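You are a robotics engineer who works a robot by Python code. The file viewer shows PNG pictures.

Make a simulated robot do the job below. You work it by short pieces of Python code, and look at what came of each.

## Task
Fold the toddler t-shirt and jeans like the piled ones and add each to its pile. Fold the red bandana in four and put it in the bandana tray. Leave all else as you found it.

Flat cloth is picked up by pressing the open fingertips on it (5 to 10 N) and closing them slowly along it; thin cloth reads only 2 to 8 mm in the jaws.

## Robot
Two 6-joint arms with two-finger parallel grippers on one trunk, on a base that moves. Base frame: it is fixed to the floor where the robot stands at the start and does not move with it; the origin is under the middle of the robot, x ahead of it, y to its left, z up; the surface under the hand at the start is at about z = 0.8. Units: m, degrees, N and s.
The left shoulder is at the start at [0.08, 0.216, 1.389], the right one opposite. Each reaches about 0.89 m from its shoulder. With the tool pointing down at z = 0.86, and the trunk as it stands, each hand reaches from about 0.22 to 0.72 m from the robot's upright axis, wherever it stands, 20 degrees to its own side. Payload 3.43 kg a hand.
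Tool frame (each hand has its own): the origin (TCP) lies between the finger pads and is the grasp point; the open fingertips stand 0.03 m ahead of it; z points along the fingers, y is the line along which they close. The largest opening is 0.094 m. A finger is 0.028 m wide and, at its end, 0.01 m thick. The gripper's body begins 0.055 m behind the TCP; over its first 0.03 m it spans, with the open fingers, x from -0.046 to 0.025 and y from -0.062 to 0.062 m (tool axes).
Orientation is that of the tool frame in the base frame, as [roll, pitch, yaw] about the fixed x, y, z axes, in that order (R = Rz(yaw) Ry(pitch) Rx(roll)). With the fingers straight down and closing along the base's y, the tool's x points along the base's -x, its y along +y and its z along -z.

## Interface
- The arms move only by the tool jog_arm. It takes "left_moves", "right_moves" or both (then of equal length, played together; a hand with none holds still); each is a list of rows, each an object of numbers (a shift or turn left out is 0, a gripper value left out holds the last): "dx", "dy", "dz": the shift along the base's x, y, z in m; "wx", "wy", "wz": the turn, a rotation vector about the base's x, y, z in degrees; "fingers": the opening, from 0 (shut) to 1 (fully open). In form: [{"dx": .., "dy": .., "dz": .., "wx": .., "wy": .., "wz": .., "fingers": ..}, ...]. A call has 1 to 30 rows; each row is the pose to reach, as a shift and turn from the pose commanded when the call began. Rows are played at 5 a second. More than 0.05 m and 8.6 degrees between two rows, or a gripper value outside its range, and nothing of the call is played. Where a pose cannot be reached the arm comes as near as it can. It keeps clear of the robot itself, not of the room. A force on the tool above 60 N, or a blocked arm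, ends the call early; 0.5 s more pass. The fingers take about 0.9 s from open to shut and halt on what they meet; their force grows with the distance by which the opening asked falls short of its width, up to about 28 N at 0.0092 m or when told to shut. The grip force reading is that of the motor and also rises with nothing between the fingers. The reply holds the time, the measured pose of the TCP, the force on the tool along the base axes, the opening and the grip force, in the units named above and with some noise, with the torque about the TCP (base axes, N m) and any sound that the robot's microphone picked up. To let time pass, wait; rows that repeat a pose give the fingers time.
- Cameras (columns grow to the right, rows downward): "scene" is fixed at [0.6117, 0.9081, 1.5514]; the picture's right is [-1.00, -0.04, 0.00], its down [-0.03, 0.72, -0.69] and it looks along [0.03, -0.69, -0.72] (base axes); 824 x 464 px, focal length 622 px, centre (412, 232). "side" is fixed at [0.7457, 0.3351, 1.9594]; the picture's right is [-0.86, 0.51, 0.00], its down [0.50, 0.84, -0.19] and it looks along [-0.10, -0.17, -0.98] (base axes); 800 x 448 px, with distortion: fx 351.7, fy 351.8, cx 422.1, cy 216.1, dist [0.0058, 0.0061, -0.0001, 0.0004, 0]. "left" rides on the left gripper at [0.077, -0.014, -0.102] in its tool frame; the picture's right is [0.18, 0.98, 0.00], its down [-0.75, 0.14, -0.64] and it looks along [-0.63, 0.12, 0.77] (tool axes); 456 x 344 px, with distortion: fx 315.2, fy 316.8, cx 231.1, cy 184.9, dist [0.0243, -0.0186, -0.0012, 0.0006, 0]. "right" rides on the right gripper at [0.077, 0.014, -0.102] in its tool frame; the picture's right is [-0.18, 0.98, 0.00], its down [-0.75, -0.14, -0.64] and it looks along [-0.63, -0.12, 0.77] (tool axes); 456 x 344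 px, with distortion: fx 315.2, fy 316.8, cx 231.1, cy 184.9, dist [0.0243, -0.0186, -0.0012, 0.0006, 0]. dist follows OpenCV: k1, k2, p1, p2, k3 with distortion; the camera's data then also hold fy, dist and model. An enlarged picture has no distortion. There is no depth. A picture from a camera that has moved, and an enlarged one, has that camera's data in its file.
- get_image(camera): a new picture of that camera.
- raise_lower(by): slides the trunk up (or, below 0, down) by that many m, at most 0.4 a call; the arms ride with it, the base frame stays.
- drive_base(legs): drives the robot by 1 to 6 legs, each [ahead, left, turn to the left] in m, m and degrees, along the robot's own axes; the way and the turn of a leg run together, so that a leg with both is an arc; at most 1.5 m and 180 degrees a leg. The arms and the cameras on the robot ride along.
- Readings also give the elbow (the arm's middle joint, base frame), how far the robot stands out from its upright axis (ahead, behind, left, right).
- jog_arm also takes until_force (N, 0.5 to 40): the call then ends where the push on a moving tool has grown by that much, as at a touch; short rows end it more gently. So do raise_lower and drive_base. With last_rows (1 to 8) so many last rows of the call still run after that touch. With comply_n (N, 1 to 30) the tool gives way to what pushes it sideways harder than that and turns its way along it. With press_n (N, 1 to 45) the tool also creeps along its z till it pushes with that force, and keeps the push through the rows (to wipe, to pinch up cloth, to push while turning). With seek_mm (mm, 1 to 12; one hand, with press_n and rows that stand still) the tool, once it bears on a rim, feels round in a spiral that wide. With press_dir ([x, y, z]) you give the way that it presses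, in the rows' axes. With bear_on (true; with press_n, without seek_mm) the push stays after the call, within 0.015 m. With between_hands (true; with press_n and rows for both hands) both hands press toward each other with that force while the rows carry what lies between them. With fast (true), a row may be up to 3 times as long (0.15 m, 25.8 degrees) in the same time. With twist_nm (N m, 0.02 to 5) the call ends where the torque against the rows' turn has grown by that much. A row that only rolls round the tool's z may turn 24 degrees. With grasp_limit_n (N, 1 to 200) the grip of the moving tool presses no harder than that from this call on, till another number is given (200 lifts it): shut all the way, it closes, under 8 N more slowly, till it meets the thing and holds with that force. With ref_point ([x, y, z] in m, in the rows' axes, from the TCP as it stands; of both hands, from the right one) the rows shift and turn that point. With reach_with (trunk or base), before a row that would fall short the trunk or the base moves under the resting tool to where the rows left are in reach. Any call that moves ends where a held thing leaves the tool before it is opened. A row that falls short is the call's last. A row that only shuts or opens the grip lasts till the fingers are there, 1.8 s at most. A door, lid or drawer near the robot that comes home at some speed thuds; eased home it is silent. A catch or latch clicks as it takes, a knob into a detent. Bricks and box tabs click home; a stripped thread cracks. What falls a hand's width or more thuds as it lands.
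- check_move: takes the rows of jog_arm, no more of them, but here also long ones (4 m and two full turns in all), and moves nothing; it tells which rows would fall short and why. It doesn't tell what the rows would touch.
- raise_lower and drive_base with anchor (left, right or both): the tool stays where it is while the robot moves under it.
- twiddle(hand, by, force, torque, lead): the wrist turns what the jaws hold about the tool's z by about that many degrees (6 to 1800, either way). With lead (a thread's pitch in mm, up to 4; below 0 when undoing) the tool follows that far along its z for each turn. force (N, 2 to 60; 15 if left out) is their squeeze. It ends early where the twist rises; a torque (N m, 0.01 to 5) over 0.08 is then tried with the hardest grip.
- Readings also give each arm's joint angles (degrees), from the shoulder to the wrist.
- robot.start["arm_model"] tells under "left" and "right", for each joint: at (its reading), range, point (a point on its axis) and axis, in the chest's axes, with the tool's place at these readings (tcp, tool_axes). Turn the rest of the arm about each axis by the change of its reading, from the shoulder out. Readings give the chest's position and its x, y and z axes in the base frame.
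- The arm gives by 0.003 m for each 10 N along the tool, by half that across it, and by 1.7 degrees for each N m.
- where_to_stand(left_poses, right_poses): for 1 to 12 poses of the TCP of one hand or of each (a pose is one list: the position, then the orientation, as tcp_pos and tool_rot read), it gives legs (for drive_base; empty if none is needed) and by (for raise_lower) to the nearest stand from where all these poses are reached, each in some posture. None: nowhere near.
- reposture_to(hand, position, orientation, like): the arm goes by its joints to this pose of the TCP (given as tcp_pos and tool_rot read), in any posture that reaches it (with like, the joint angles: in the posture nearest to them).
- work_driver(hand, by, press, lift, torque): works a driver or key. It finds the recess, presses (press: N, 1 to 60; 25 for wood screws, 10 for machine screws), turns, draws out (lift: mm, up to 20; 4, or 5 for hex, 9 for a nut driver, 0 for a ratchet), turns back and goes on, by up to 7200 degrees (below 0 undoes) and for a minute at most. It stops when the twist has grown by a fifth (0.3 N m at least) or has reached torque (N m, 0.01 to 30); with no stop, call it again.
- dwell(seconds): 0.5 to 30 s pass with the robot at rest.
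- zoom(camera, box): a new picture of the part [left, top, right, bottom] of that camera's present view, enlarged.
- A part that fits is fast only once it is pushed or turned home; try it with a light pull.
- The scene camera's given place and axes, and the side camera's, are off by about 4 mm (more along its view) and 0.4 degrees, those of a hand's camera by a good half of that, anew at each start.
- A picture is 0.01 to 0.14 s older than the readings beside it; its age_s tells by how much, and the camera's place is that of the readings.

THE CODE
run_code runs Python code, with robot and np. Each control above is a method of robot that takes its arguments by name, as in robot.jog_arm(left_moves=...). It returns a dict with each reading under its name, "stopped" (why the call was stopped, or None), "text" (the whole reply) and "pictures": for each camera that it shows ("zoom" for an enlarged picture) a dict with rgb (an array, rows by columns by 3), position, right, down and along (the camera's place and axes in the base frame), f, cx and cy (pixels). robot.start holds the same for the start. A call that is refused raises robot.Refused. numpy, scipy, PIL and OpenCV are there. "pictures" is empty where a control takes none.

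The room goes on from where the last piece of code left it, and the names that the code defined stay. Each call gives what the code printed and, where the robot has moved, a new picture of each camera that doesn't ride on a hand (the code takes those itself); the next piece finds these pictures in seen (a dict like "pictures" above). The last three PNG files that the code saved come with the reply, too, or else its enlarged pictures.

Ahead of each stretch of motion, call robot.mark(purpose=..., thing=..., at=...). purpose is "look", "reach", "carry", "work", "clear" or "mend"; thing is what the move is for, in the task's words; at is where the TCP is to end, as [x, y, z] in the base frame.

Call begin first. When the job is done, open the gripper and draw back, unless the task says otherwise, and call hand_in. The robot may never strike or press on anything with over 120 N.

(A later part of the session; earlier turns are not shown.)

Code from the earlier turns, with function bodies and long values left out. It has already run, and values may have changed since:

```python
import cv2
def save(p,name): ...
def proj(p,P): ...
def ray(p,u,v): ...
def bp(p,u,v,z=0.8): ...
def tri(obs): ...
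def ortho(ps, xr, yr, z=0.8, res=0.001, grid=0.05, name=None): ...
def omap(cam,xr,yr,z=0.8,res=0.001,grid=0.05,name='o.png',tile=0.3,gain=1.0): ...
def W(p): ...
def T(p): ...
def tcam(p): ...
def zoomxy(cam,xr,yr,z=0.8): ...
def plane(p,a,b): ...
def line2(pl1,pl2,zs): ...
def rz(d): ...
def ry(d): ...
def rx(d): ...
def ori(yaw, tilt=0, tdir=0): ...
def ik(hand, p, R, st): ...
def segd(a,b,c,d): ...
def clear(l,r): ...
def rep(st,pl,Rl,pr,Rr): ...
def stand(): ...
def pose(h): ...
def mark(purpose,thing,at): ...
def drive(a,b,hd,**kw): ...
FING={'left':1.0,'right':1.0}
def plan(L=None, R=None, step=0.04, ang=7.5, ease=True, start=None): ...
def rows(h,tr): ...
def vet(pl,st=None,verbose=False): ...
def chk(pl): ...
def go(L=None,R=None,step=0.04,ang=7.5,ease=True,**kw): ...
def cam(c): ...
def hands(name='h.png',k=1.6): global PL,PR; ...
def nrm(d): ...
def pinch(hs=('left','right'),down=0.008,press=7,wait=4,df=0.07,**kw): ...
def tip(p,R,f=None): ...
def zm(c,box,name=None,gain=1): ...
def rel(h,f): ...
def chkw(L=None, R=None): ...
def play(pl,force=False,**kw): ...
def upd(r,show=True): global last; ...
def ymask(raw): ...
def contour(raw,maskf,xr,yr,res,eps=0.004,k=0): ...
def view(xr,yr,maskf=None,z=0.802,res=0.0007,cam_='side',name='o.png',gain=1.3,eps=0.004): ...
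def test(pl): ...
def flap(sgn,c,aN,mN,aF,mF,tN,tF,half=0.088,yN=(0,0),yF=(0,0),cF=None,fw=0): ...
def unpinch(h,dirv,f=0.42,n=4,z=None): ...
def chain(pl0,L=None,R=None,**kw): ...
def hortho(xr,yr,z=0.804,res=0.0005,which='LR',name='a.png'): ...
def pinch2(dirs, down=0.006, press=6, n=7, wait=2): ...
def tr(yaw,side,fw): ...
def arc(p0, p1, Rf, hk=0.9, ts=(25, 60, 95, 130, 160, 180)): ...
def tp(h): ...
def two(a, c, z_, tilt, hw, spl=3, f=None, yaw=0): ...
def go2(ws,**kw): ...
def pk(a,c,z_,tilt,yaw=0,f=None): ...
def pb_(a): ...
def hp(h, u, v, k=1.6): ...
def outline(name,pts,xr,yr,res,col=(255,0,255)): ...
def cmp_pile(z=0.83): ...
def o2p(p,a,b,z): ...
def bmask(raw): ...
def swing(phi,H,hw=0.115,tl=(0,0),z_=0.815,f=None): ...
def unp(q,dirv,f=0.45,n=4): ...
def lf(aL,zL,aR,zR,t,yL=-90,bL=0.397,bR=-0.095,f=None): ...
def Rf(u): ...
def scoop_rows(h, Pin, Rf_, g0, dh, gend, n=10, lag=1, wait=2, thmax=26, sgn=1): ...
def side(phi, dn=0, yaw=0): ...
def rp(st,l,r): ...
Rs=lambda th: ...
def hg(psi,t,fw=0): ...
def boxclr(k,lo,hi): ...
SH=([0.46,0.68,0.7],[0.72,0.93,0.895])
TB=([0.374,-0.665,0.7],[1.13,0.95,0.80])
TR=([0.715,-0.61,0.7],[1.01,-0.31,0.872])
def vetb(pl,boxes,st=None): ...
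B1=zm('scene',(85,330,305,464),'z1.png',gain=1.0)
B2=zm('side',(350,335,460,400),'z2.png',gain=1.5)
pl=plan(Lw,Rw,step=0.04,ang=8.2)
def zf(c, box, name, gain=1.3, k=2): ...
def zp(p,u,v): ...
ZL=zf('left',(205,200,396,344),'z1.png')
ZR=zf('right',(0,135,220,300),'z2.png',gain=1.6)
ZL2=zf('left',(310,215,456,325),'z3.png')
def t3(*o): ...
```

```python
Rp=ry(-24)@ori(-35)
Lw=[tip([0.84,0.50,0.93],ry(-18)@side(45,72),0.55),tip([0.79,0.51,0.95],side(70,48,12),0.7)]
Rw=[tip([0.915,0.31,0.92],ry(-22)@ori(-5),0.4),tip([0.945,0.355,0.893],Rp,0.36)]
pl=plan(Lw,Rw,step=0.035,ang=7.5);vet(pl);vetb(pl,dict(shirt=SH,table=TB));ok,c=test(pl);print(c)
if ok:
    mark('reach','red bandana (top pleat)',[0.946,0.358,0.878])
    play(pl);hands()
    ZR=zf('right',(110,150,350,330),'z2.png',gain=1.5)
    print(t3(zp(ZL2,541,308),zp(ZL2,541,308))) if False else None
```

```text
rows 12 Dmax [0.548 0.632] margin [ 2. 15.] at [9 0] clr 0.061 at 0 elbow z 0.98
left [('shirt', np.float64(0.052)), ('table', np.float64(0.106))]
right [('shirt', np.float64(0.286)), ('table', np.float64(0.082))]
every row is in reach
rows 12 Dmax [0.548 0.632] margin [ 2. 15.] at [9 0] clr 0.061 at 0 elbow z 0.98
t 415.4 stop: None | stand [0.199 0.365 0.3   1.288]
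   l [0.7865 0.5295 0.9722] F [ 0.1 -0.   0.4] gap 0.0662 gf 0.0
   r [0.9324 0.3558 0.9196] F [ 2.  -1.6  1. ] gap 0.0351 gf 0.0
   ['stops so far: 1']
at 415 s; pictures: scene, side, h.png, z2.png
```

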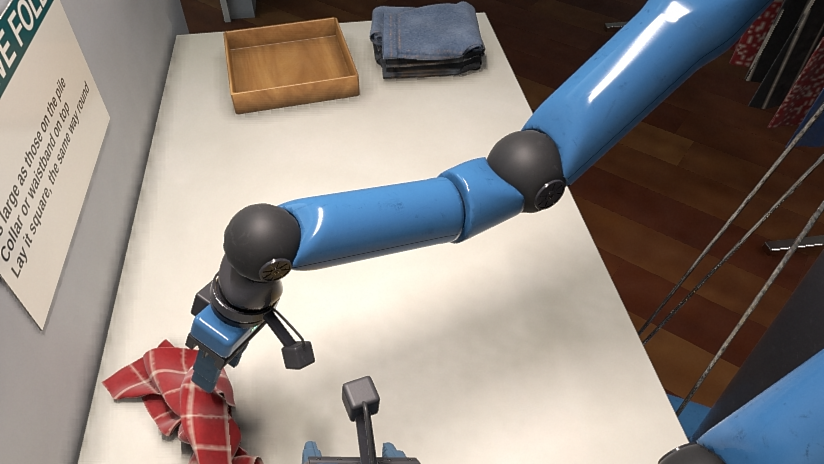

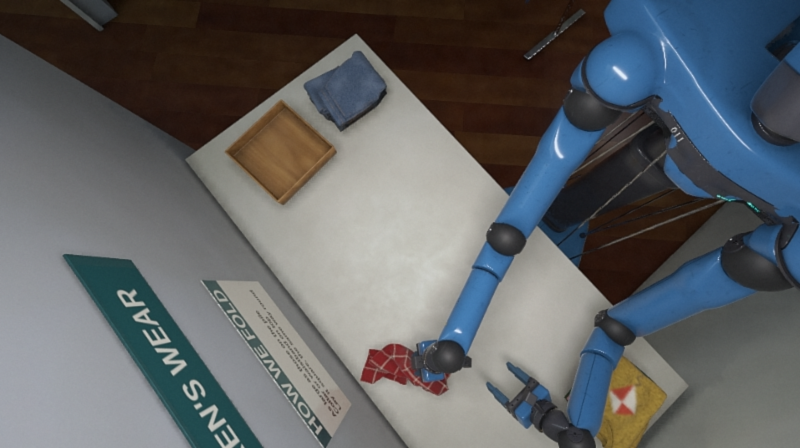

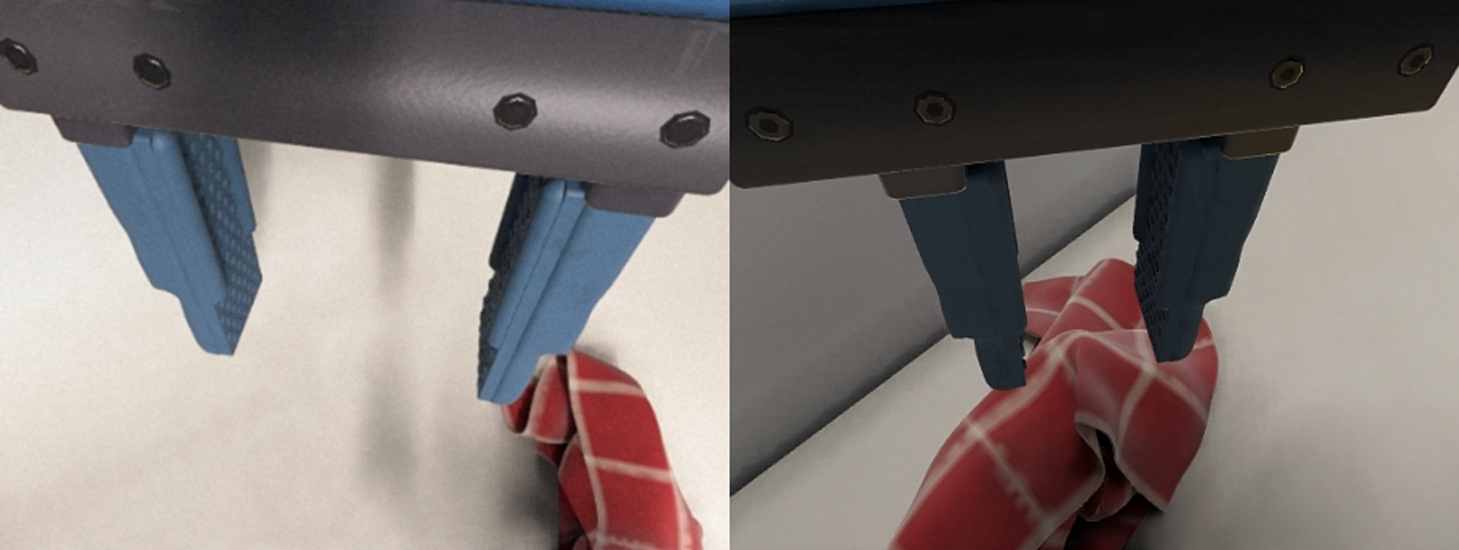

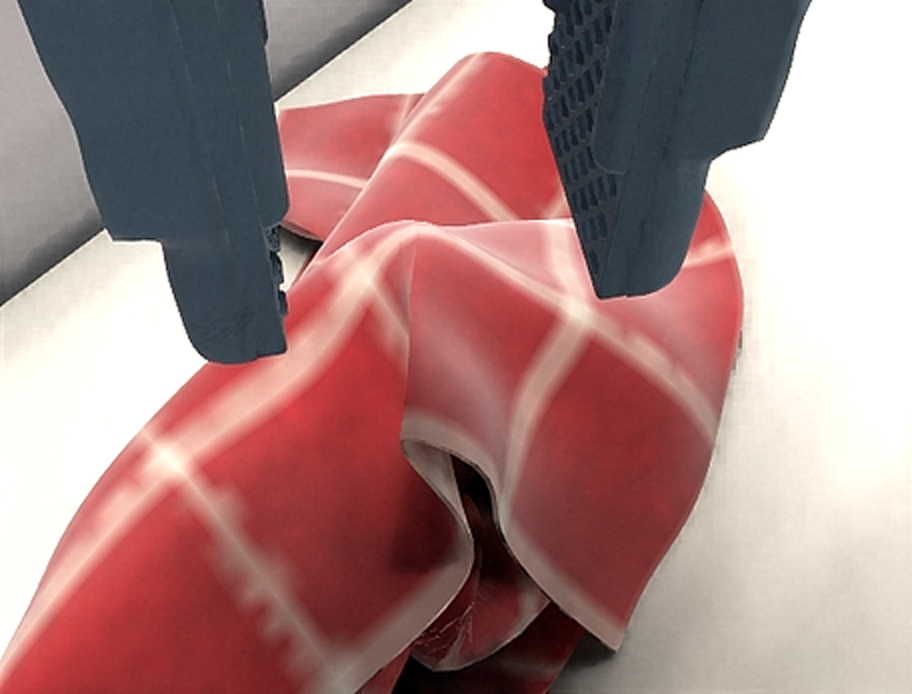

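```python
X,e=t3(zp(ZL2,541,308),zp(ZR,402,438));print(X,e)
Xt=X+np.array([0.009,-0.008,-0.017]);print(Xt)
assert abs(Xt[2]-0.85)<0.012 and abs(Xt[0]-0.955)<0.012
go(R=[tip(Xt,Rp,0.36)],step=0.02)
p,R=pose('right');o=[(p+[0,0,-0.0003*i],R,0.36*(1-i/4)) for i in range(1,5)];o+=[o[-1]]
r=upd(robot.jog_arm(right_moves=rows('right',o)));FING['right']=0.0
hands()
```

```text
[0.9466 0.3692 0.869 ] [0.0009 0.0009]
[0.9556 0.3612 0.852 ]
rows 4 Dmax [0.515 0.656] margin [ 3. 35.] at [0 0] clr 0.071 at 2 elbow z 0.98
t 417.1 stop: None | stand [0.199 0.365 0.3   1.288]
   l [0.7865 0.5292 0.972 ] F [0.1 0.1 0.3] gap 0.0662 gf 0.1
   r [0.944  0.3616 0.8789] F [ 1.7 -1.3 -0.1] gap 0.0351 gf 0.0
   ['stops so far: 1']
t 419.3 stop: None | stand [0.199 0.365 0.3   1.288]
   l [0.7865 0.5293 0.972 ] F [0.  0.  0.3] gap 0.0662 gf 0.0
   r [0.9437 0.3613 0.8775] F [ 1.9 -0.7 -0.1] gap 0.0022 gf 16.1
   ['stops so far: 1']
at 419 s; pictures: scene, side, h.png
```

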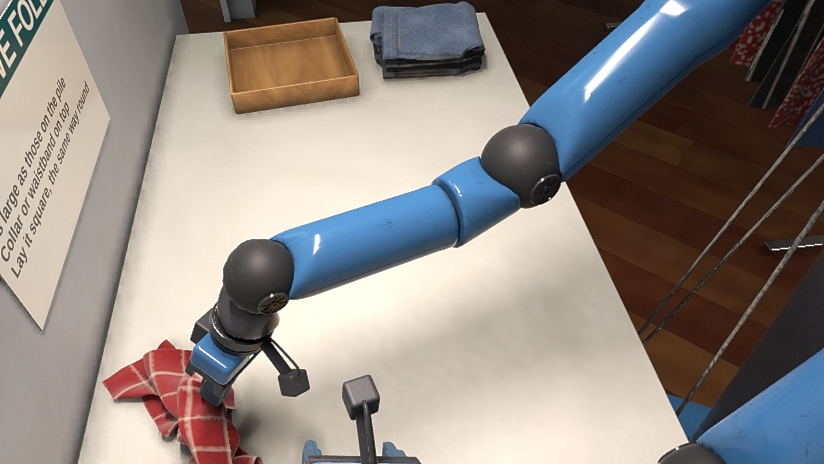

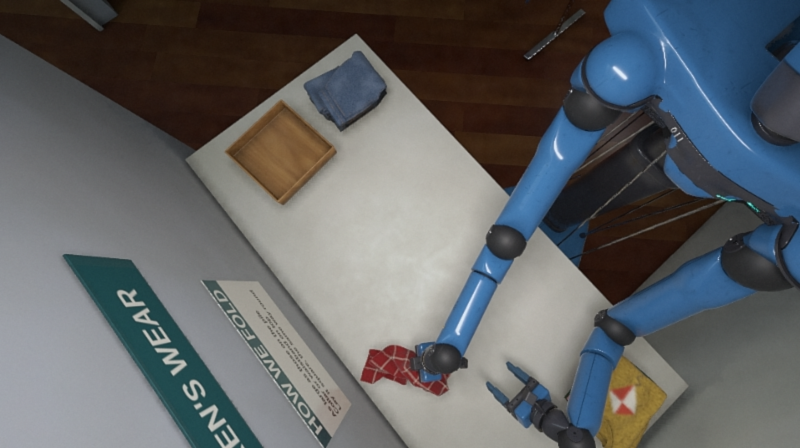

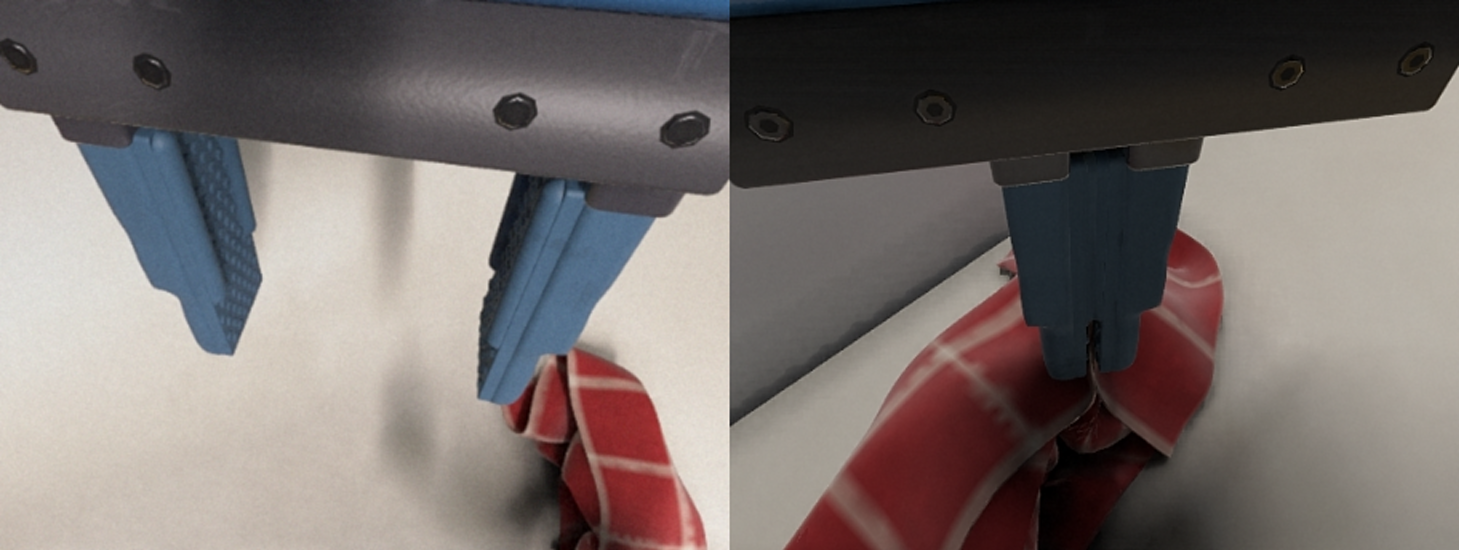

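```python
Rw=[tip([0.935,0.352,0.93],ry(-26)@ori(-45,4,90)),tip([0.87,0.325,1.06],ry(-36)@ori(-70,12,90)),tip([0.81,0.30,1.16],ry(-50)@ori(-88,14,90))]
pl=plan(R=Rw,step=0.035,ang=7.5);vet(pl);ok,c=test(pl);print(c)
if ok:
    mark('work','red bandana (lift it to find the corners)',Rw[-1][0])
    play(pl);hands()
    B1=zm('scene',(130,60,530,464),'z1.png');B2=zm('side',(360,290,500,400),'z2.png',gain=1.4)
```

```text
rows 11 Dmax [0.515 0.645] margin [3. 3.] at [ 0 10] clr 0.071 at 0 elbow z 0.98
every row is in reach
rows 11 Dmax [0.515 0.645] margin [3. 3.] at [ 0 10] clr 0.071 at 0 elbow z 0.98
t 422.0 stop: None | stand [0.199 0.365 0.3   1.288]
   l [0.7864 0.5293 0.972 ] F [ 0.2 -0.   0.3] gap 0.0662 gf 0.1
   r [0.7876 0.2926 1.1787] F [ 2.3 -1.3 -1.1] gap 0.0022 gf 15.1
   ['stops so far: 1']
at 423 s; pictures: scene, side, h.png, z1.png, z2.png
```

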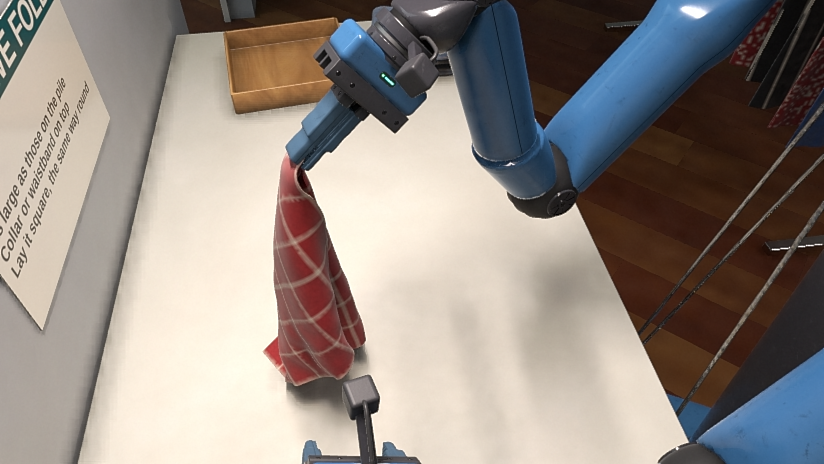

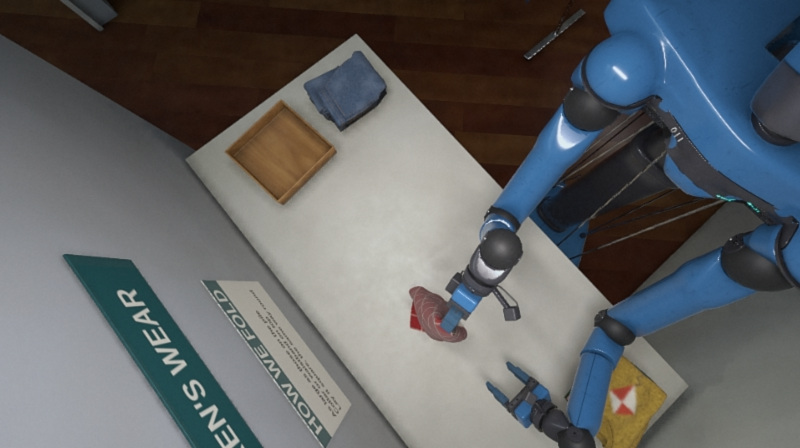

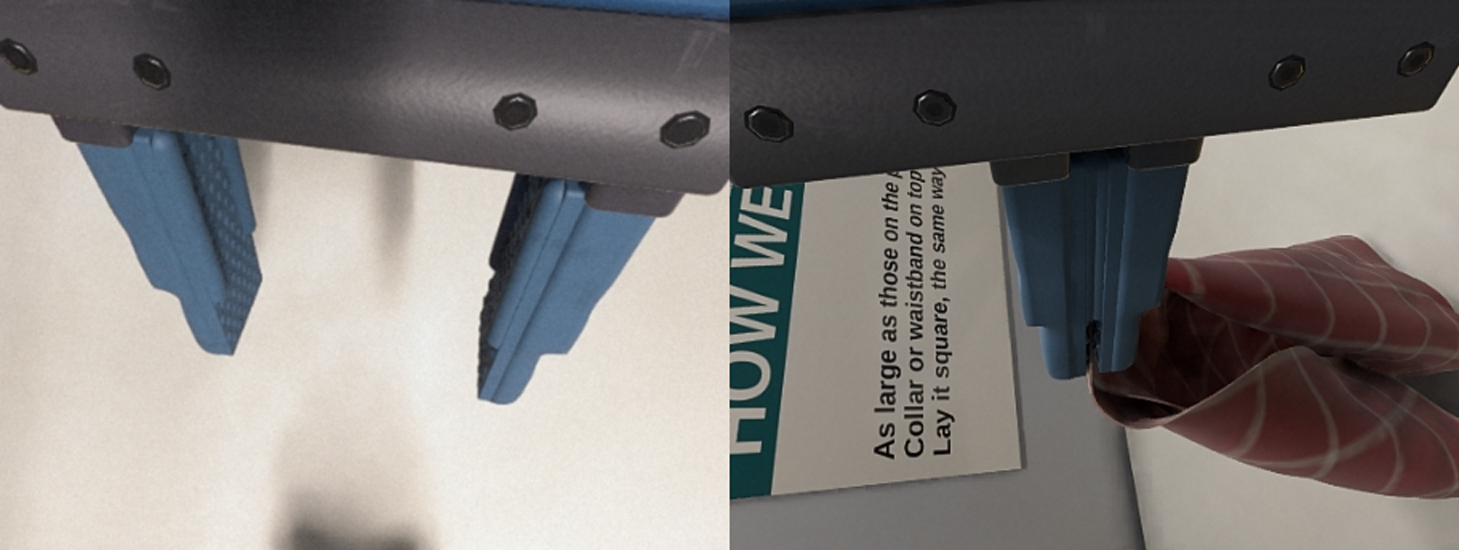

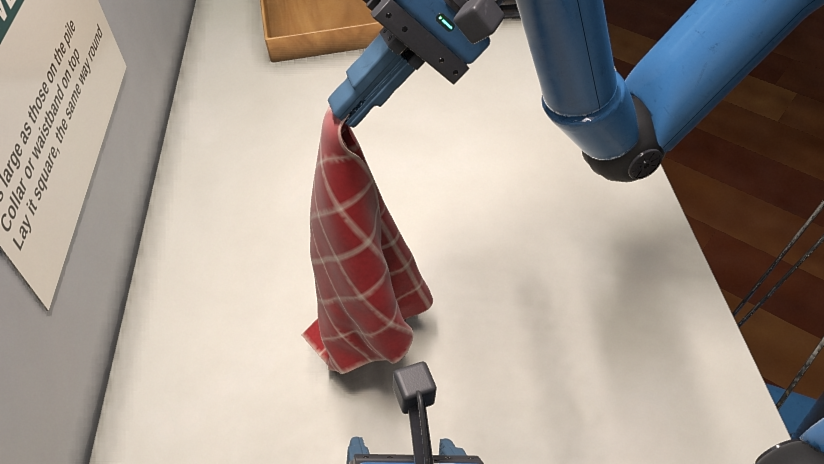

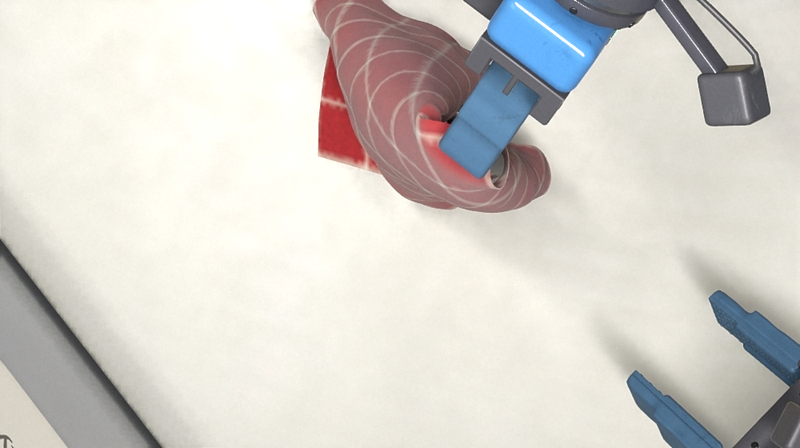

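```python
B1=zm('scene',(200,240,460,400),'z1.png',gain=1.1);ZR=zf('right',(215,130,456,312),'z2.png',gain=2.0);B2=zm('side',(395,278,485,348),'z3.png',gain=1.5)
```

```text
at 426 s; pictures: z1.png, z2.png, z3.png
```

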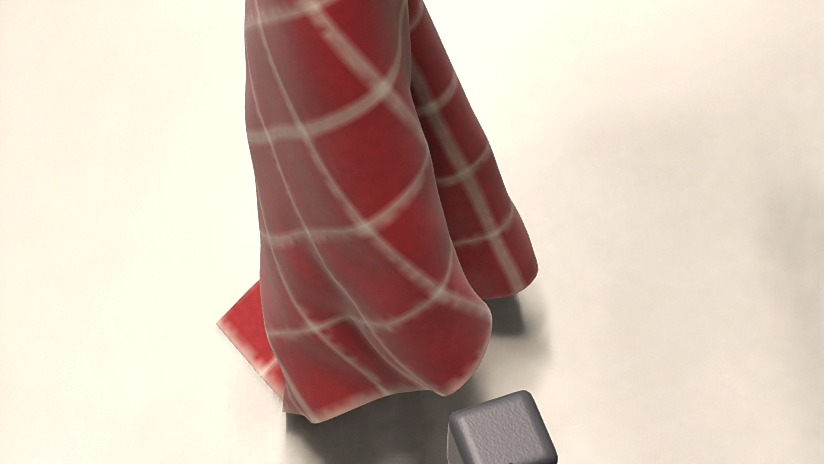

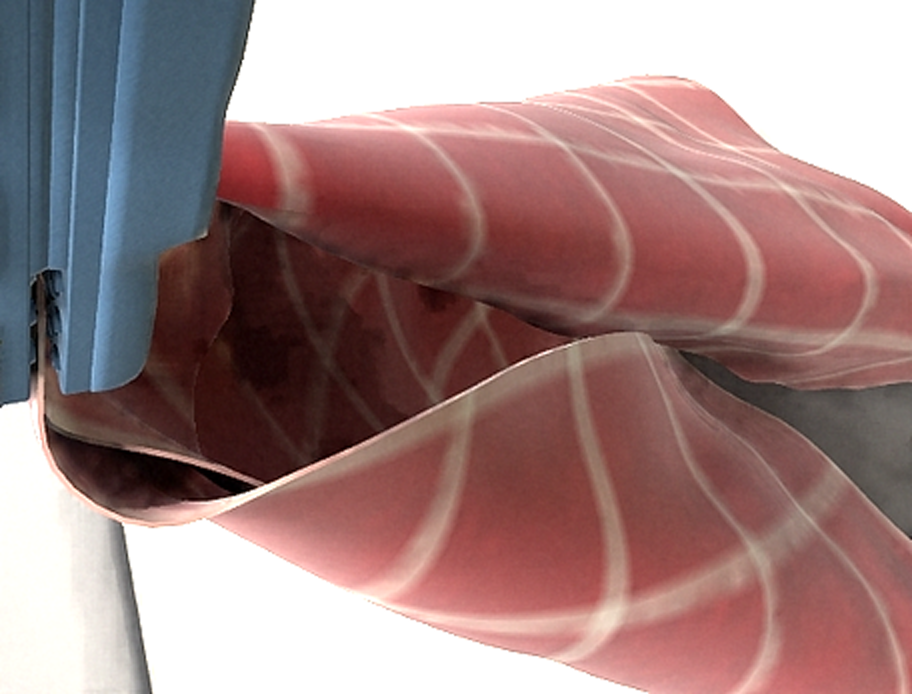

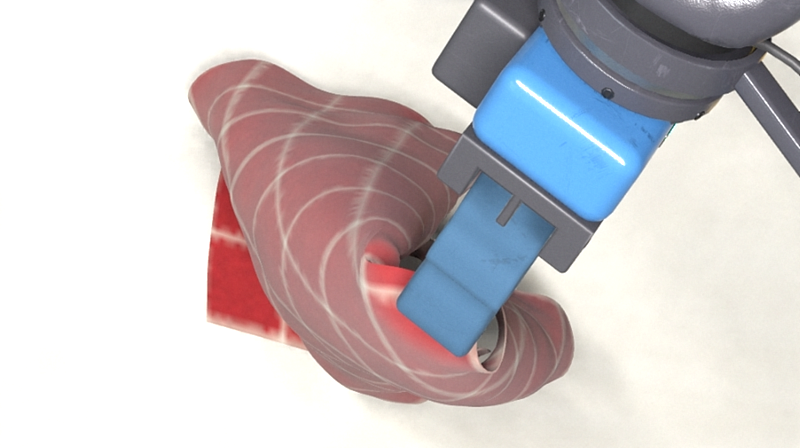

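```python
B1=zm('scene',(190,140,430,275),'z1.png',gain=1.25);ZR=zf('right',(215,130,456,312),'z2.png',gain=2.0);B2=zm('side',(415,295,485,345),'z3.png',gain=1.5)
print(tp('right'),pose('right')[1].round(2))
```

```text
[0.80981916 0.299933   1.15991907] [[-0.2   0.64  0.74]
 [ 0.97  0.03  0.24]
 [ 0.14  0.77 -0.63]]
at 426 s; pictures: z1.png, z2.png, z3.png
```

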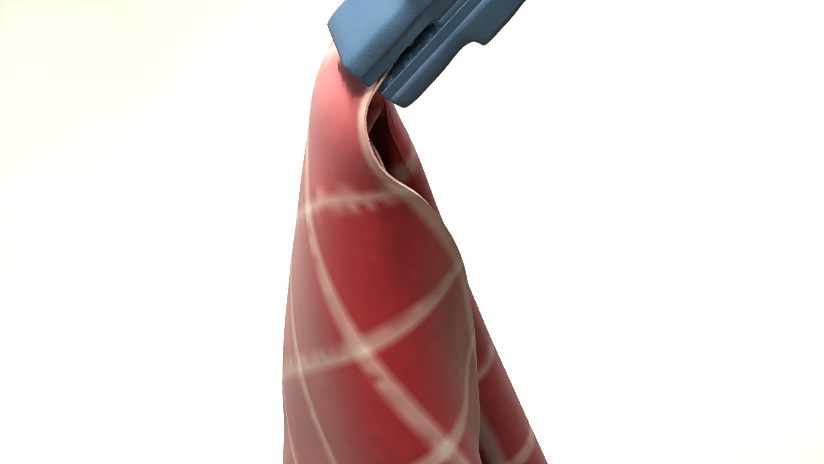

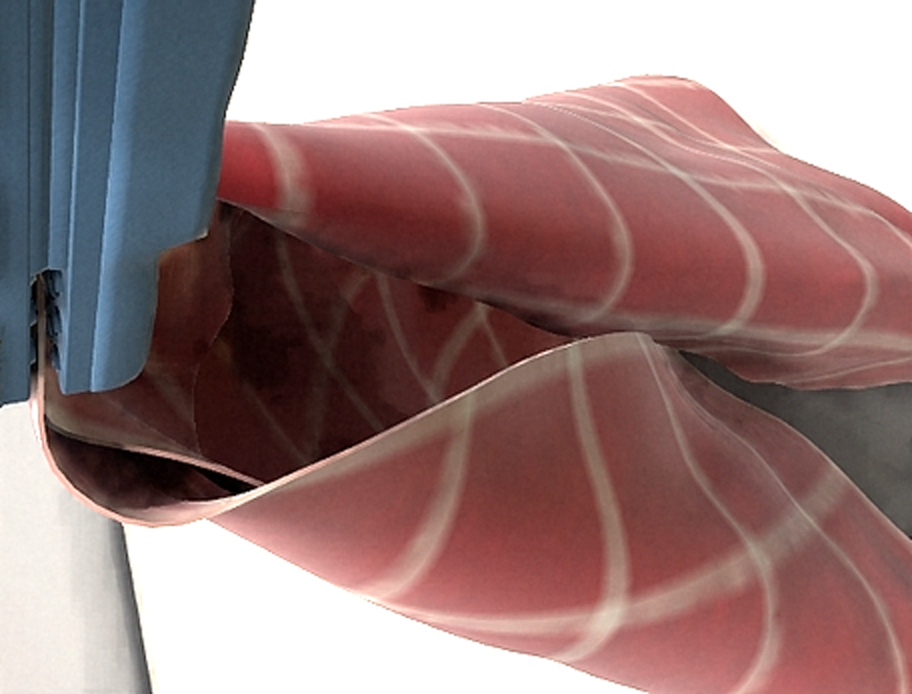

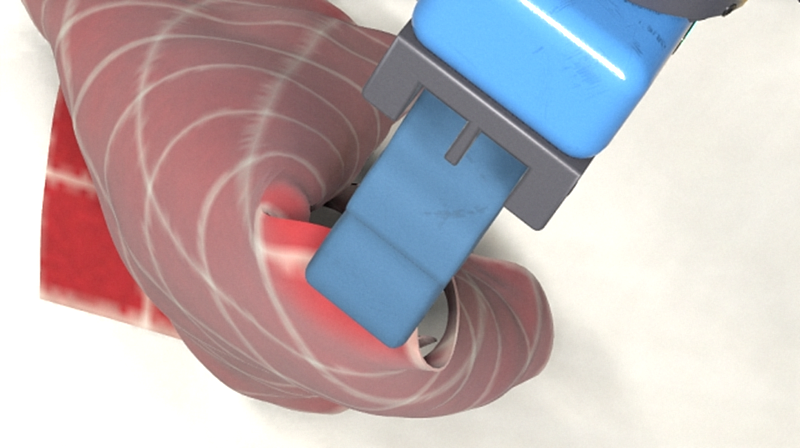

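```python
print('rim5',t3((B1,408,192),zp(ZR,235,505)))
print('rim4',t3((B1,466,262),zp(ZR,470,388)))
print('in4',t3((B1,365,352),zp(ZR,392,607)))
print('in3',t3((B1,450,452),zp(ZR,612,618)))
print('in5',bp(B1,308,210,1.115).round(3))
for z in (1.05,1.04,1.03): print('rim3',bp(*zp(ZR,573,342),z).round(3))
for z in (1.01,1.0): print('rim2',bp(*zp(ZR,648,337),z).round(3),'in2',bp(*zp(ZR,765,565),z-0.02).round(3))
for z in (1.12,1.08,1.04): print('right flute',bp(*zp(ZR,300,232),z).round(3),bp(*zp(ZR,450,290),z).round(3),bp(*zp(ZR,600,335),z).round(3))
```

```text
rim5 (array([0.8038, 0.3261, 1.1349]), array([0.0025, 0.0025]))
rim4 (array([0.7908, 0.3121, 1.0899]), array([0.0018, 0.0018]))
in4 (array([0.8213, 0.3388, 1.0811]), array([0.0002, 0.0002]))
in3 (array([0.8021, 0.3466, 1.0418]), array([0.0016, 0.0016]))
in5 [0.833 0.311 1.115]
rim3 [0.791 0.302 1.05 ]
rim3 [0.795 0.3   1.04 ]
rim3 [0.799 0.298 1.03 ]
rim2 [0.792 0.298 1.01 ] in2 [0.793 0.342 0.99 ]
rim2 [0.795 0.296 1.   ] in2 [0.797 0.342 0.98 ]
right flute [0.796 0.289 1.12 ] [0.777 0.304 1.12 ] [0.76  0.315 1.12 ]
right flute [0.821 0.274 1.08 ] [0.796 0.294 1.08 ] [0.775 0.308 1.08 ]
right flute [0.845 0.259 1.04 ] [0.815 0.283 1.04 ] [0.79 0.3  1.04]
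at 426 s; pictures: none, as the robot has not moved
```

```python
def hd(h,t,psi=-106): return rz(h)@ry(-t)@ori(-90)@rz(0)
R_now=pose('right')[1];print((hd(18,51).T@R_now).round(2))
stn=(0.19,0.06,0,1.288)
Rw=[tip([0.78,-0.04,1.21],hd(42,60)),tip([0.735,-0.09,1.255],hd(70,66))]
Lw=[tip([0.77,0.38,0.98],ry(-10)@side(45,60,10),0.6),tip([0.72,0.53,0.99],ry(-25)@side(10,85),0.5)]
for l,r in zip(Lw,Rw): rep(stn,l[0],l[1],r[0],r[1])
for q in [tip([0.735,-0.04,1.2],hd(74,62)),tip([0.735,0.10,1.08],hd(80,48)),tip([0.735,0.24,0.95],hd(84,30)),tip([0.735,0.33,0.85],hd(86,10))]: rep(stn,Lw[1][0],Lw[1][1],q[0],q[1])
```

```text
[[ 0.98 -0.17  0.  ]
 [ 0.17  0.98  0.  ]
 [-0.   -0.    1.  ]]
L [  26.   33.   97.   40. -123.   50.] D0.509 R [   3.   38.  129.   41. -111.   80.] D0.362 clr 0.315 BAD
L [  38.   29.  110.   22. -119.  -15.] D0.454 R [  19.   45.  117.   82. -113.   71.] D0.419 clr 0.315 BAD
L [  38.   29.  110.   22. -119.  -15.] D0.454 R [  12.   40.  118.   74. -114.   65.] D0.417 clr 0.315 BAD
L [  38.   29.  110.   22. -119.  -15.] D0.454 R [ -11.   33.  111.   49. -113.   53.] D0.446 clr 0.312 BAD
L [  38.   29.  110.   22. -119.  -15.] D0.454 R [ -32.   36.   86.   24. -102.   47.] D0.549 clr 0.221 BAD
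L [  38.   29.  110.   22. -119.  -15.] D0.454 R [-44.  57.  32.   7. -82.  47.] D0.674 clr 0.135 BAD
at 426 s; pictures: none, as the robot has not moved
```

```python
mark('carry','red bandana (to the free table)',[0.72,-0.11,1.27])
drive(0.19,0.06,0)
Rw=[tip([0.785,-0.04,1.21],hd(42,61)),tip([0.745,-0.08,1.255],hd(68,68))]
Lw=[tip([0.78,0.38,0.95],ry(-18)@side(45,60,14),0.6),tip([0.73,0.53,0.96],ry(-30)@side(10,88),0.5)]
pl=plan(Lw,Rw,step=0.04,ang=7);vet(pl);vetb(pl,dict(shirt=SH));ok,c=test(pl);print(c)
if ok:
    play(pl);hands()
```

```text
t 428.6 stop: None | stand [ 0.188  0.063 -0.2    1.288]
   l [0.777  0.2242 0.972 ] F [-0.4 -0.4  0.5] gap 0.0662 gf 0.0
   r [ 0.7771 -0.0131  1.1791] F [ 3.1 -0.4 -0.9] gap 0.0022 gf 15.4
   ['stops so far: 1']
rows 15 Dmax [0.513 0.42 ] margin [1. 3.] at [2 0] clr 0.223 at 0 elbow z 0.97
left [('shirt', np.float64(0.147))]
right [('shirt', np.float64(0.718))]
every row is in reach
rows 15 Dmax [0.513 0.42 ] margin [1. 3.] at [2 0] clr 0.223 at 0 elbow z 0.97
t 433.2 stop: None | stand [ 0.189  0.064 -0.2    1.288]
   l [0.7151 0.5315 0.9859] F [-1.1 -1.   0.2] gap 0.0462 gf 0.0
   r [ 0.7346 -0.1052  1.2657] F [ 3.2  0.7 -1.4] gap 0.0022 gf 16.1
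   ['stops so far: 1']
at 434 s; pictures: scene, side, h.png
```

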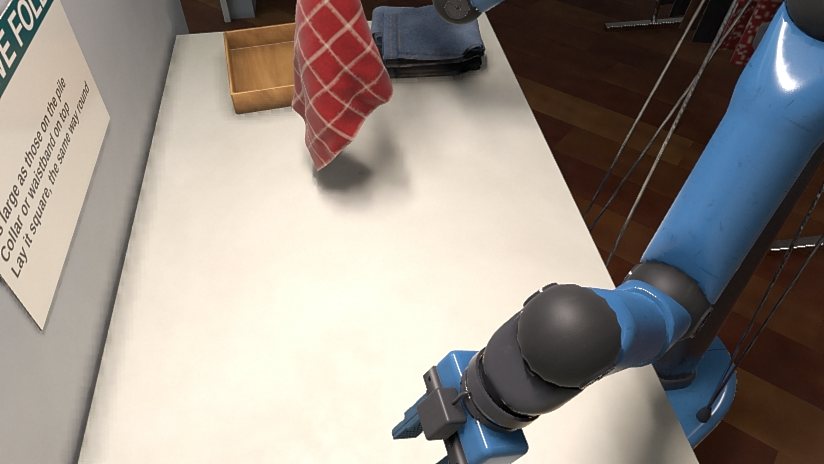

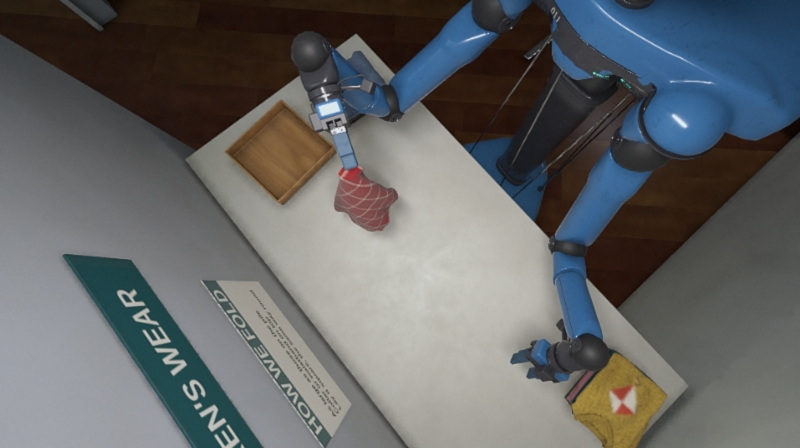

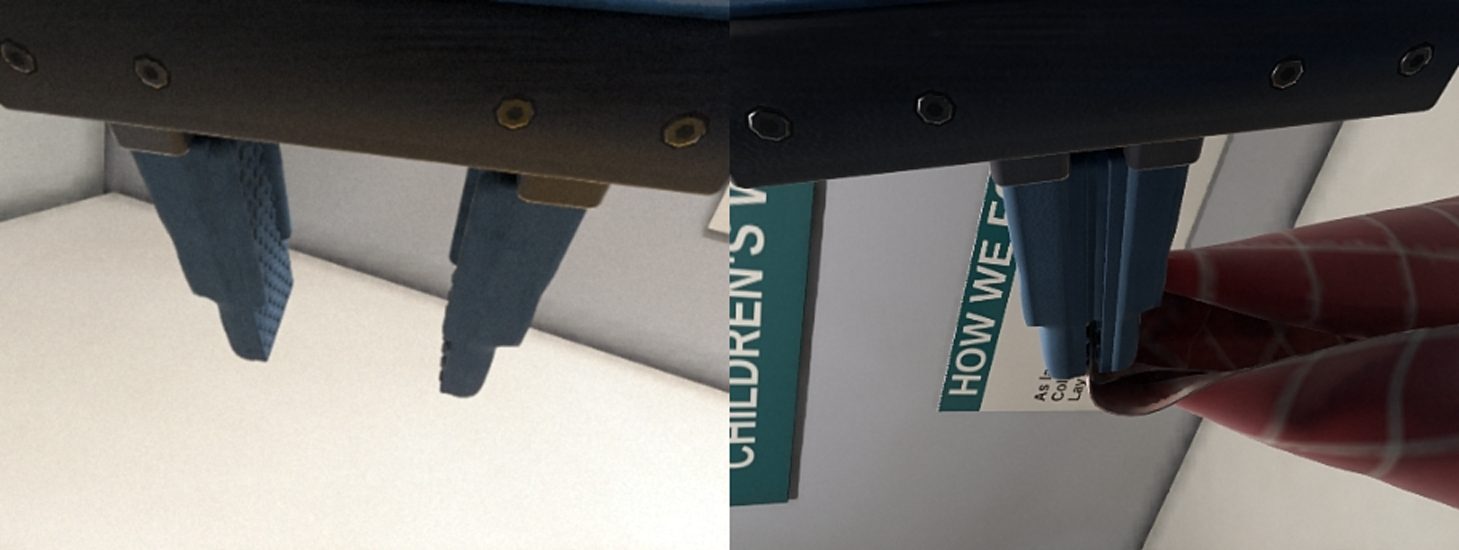

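```python
Rw=[tip([0.742,-0.02,1.205],hd(72,63)),tip([0.735,0.11,1.075],hd(78,48)),tip([0.725,0.235,0.95],hd(80,34)),tip([0.715,0.325,0.86],hd(78,26))]
pl=plan(R=Rw,step=0.035,ang=7);vet(pl);vetb(pl,dict(jeans=([0.428,-0.58,0.7],[0.68,-0.38,0.91]),tray=TR));ok,c=test(pl);print(c)
if ok:
    mark('work','red bandana (spread it on the table)',Rw[-1][0])
    play(pl);hands()
    raw=view((0.42,1.05),(-0.2,0.5),None,z=0.805,res=0.0008,cam_='scene')
```

```text
rows 18 Dmax [0.448 0.608] margin [6. 2.] at [0 4] clr 0.138 at 17 elbow z 0.97
right [('jeans', np.float64(0.148)), ('tray', np.float64(0.21))]
every row is in reach
rows 18 Dmax [0.448 0.608] margin [6. 2.] at [0 4] clr 0.138 at 17 elbow z 0.97
t 439.2 stop: None | stand [ 0.189  0.064 -0.2    1.288]
   l [0.7151 0.5316 0.9859] F [-1.3 -1.4  0.2] gap 0.0462 gf 0.0
   r [0.7122 0.3124 0.8872] F [ 0.2 -0.3  0.2] gap 0.0022 gf 15.5
   ['stops so far: 1']
at 439 s; pictures: scene, side, h.png, o.png
```

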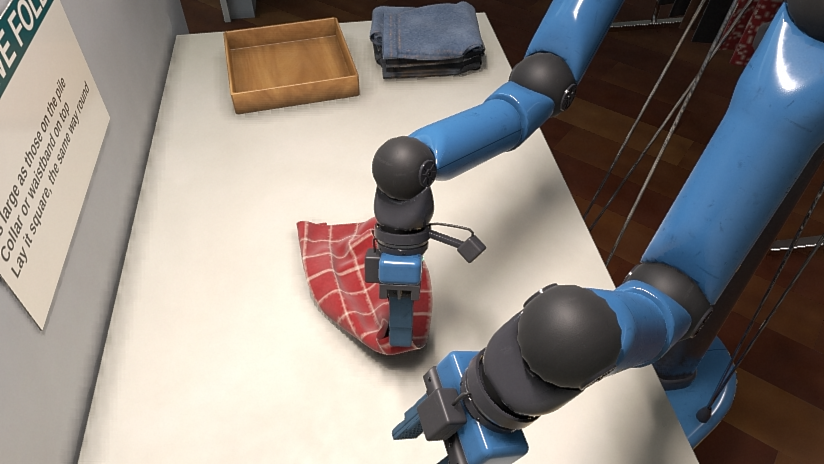

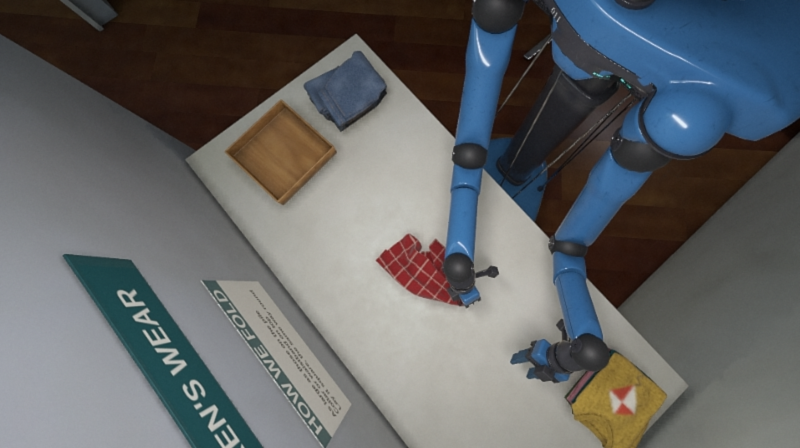

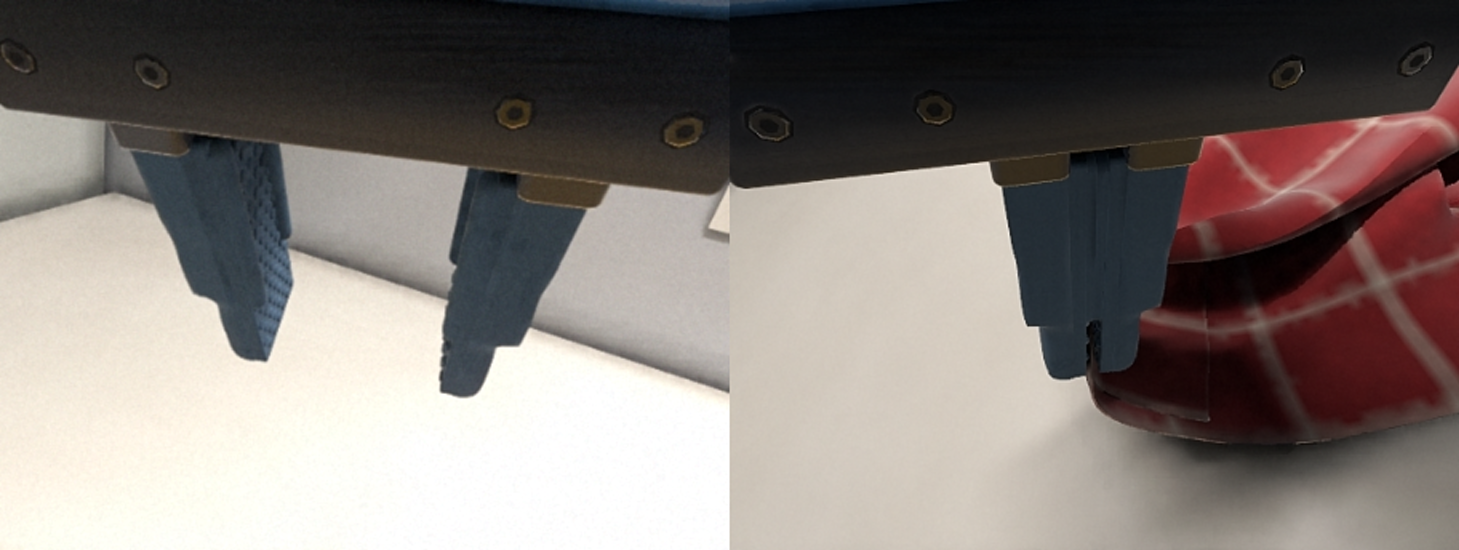

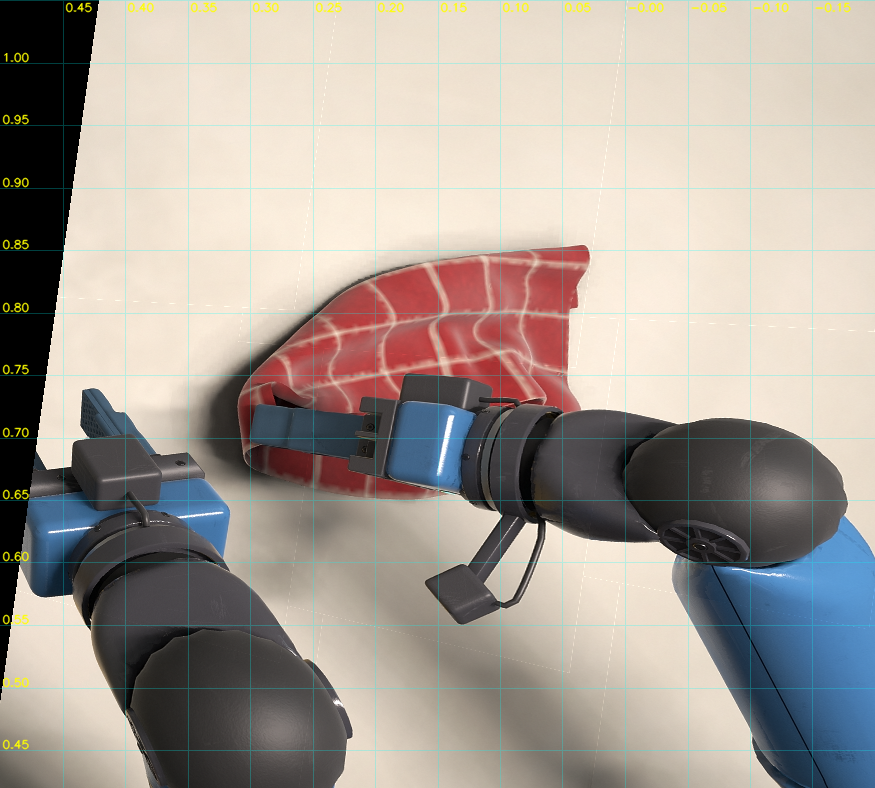

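```python
raw=view((0.55,0.92),(-0.08,0.40),None,z=0.805,res=0.0005,cam_='side',gain=1.4)
zm('scene',(270,195,470,365),'z1.png')
```

```text
at 439 s; pictures: o.png, z1.png
```

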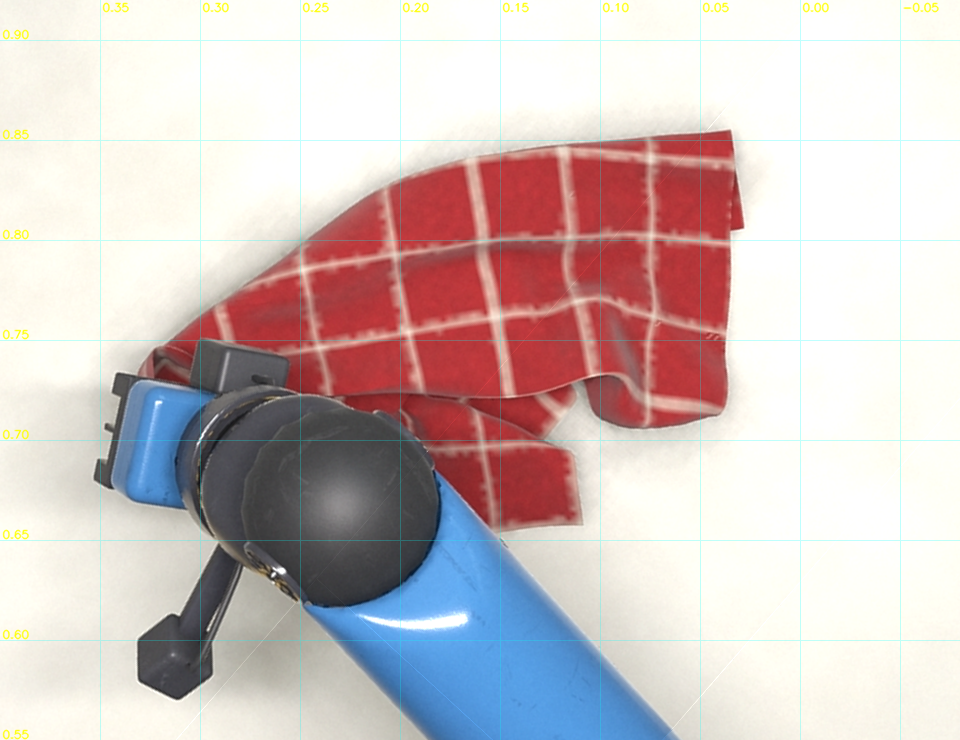

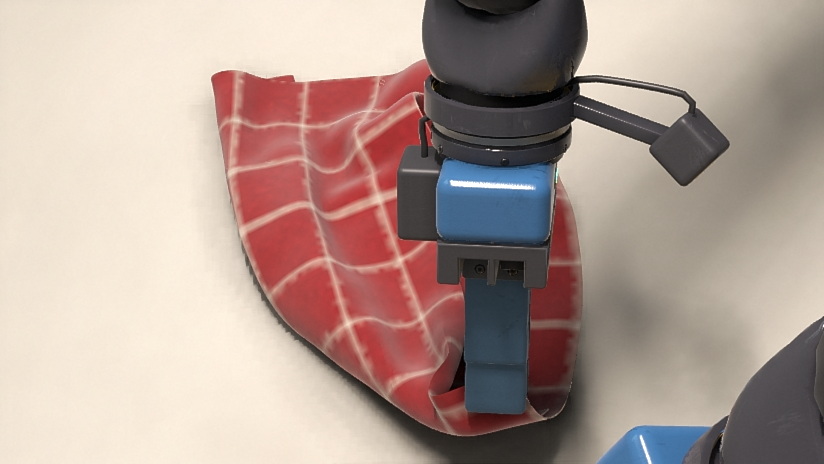

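```python
mark('clear','red bandana (let the pleat go)',[0.64,0.08,0.93])
Rw=[tip([0.713,0.332,0.838],hd(78,20),0.0),tip([0.713,0.335,0.836],hd(78,18),0.2),tip([0.713,0.34,0.84],hd(78,18),0.55),tip([0.71,0.335,0.895],hd(78,20),0.6)]
pl=plan(R=Rw,step=[0.015,0.003,0.004,0.03],ang=7,ease=False)
pl=chain(pl,R=[tip([0.68,0.20,0.92],ry(-14)@ori(10,8,90),0.5),tip([0.645,0.075,0.90],ry(-12)@ori(45),0.45)],step=0.045,ang=8)
vet(pl);ok,c=test(pl);print(c)
if ok:
    play(pl);hands()
    raw=view((0.55,0.92),(-0.02,0.46),None,z=0.805,res=0.0005,cam_='side',gain=1.4)
    B1=zm('scene',(270,215,470,400),'z1.png')
```

```text
rows 17 Dmax [0.448 0.643] margin [ 6. -6.] at [ 0 16] clr 0.106 at 6 elbow z 0.95
right hand would fall short: row 14, 15, 16, 17 (row 14: joint 5 at its end (1 is at the shoulder); short by 0.027 m and 7.0 degrees; the last pose is in reach with the trunk moved by 0.05 m; with reach_with the robot looks for a place from which the rows are in reach)
at 439 s; pictures: scene, side
```

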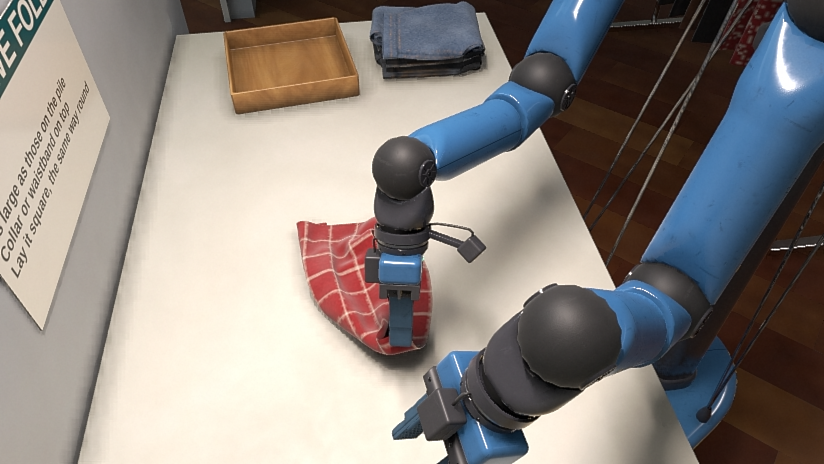

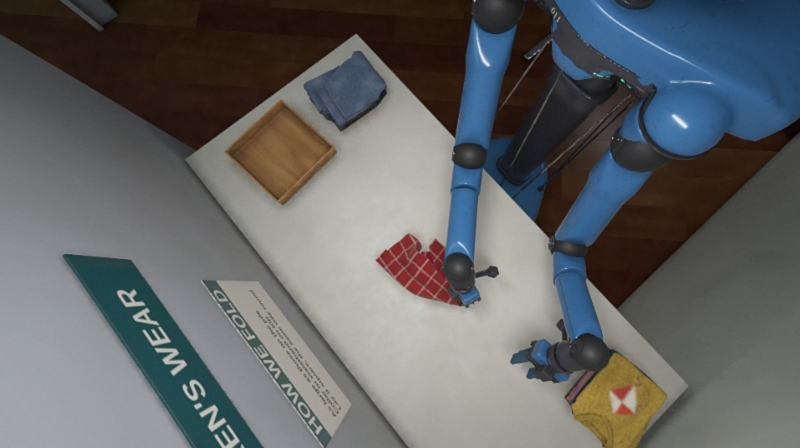

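```python
pl=plan(R=Rw,step=[0.015,0.003,0.004,0.03],ang=7,ease=False)
pl=chain(pl,R=[tip([0.685,0.20,0.905],ry(-18)@ori(10,8,90),0.5),tip([0.65,0.06,0.875],ry(-24)@ori(45),0.45)],step=0.045,ang=8)
vet(pl);ok,c=test(pl);print(c)
if ok:
    play(pl);hands()
    raw=view((0.55,0.92),(-0.02,0.46),None,z=0.805,res=0.0005,cam_='side',gain=1.4)
    B1=zm('scene',(270,215,470,400),'z1.png')
```

```text
rows 17 Dmax [0.448 0.643] margin [6. 6.] at [ 0 13] clr 0.106 at 6 elbow z 0.93
every row is in reach
rows 17 Dmax [0.448 0.643] margin [6. 6.] at [ 0 13] clr 0.106 at 6 elbow z 0.93
t 442.9 stop: None | stand [ 0.188  0.064 -0.2    1.288]
   l [0.7148 0.5314 0.9861] F [-1.1 -1.1 -0.3] gap 0.0462 gf 0.1
   r [0.6379 0.059  0.9024] F [2.7 1.1 1.7] gap 0.0433 gf 0.0
   ['stops so far: 1']
at 443 s; pictures: scene, side, h.png, o.png, z1.png
```

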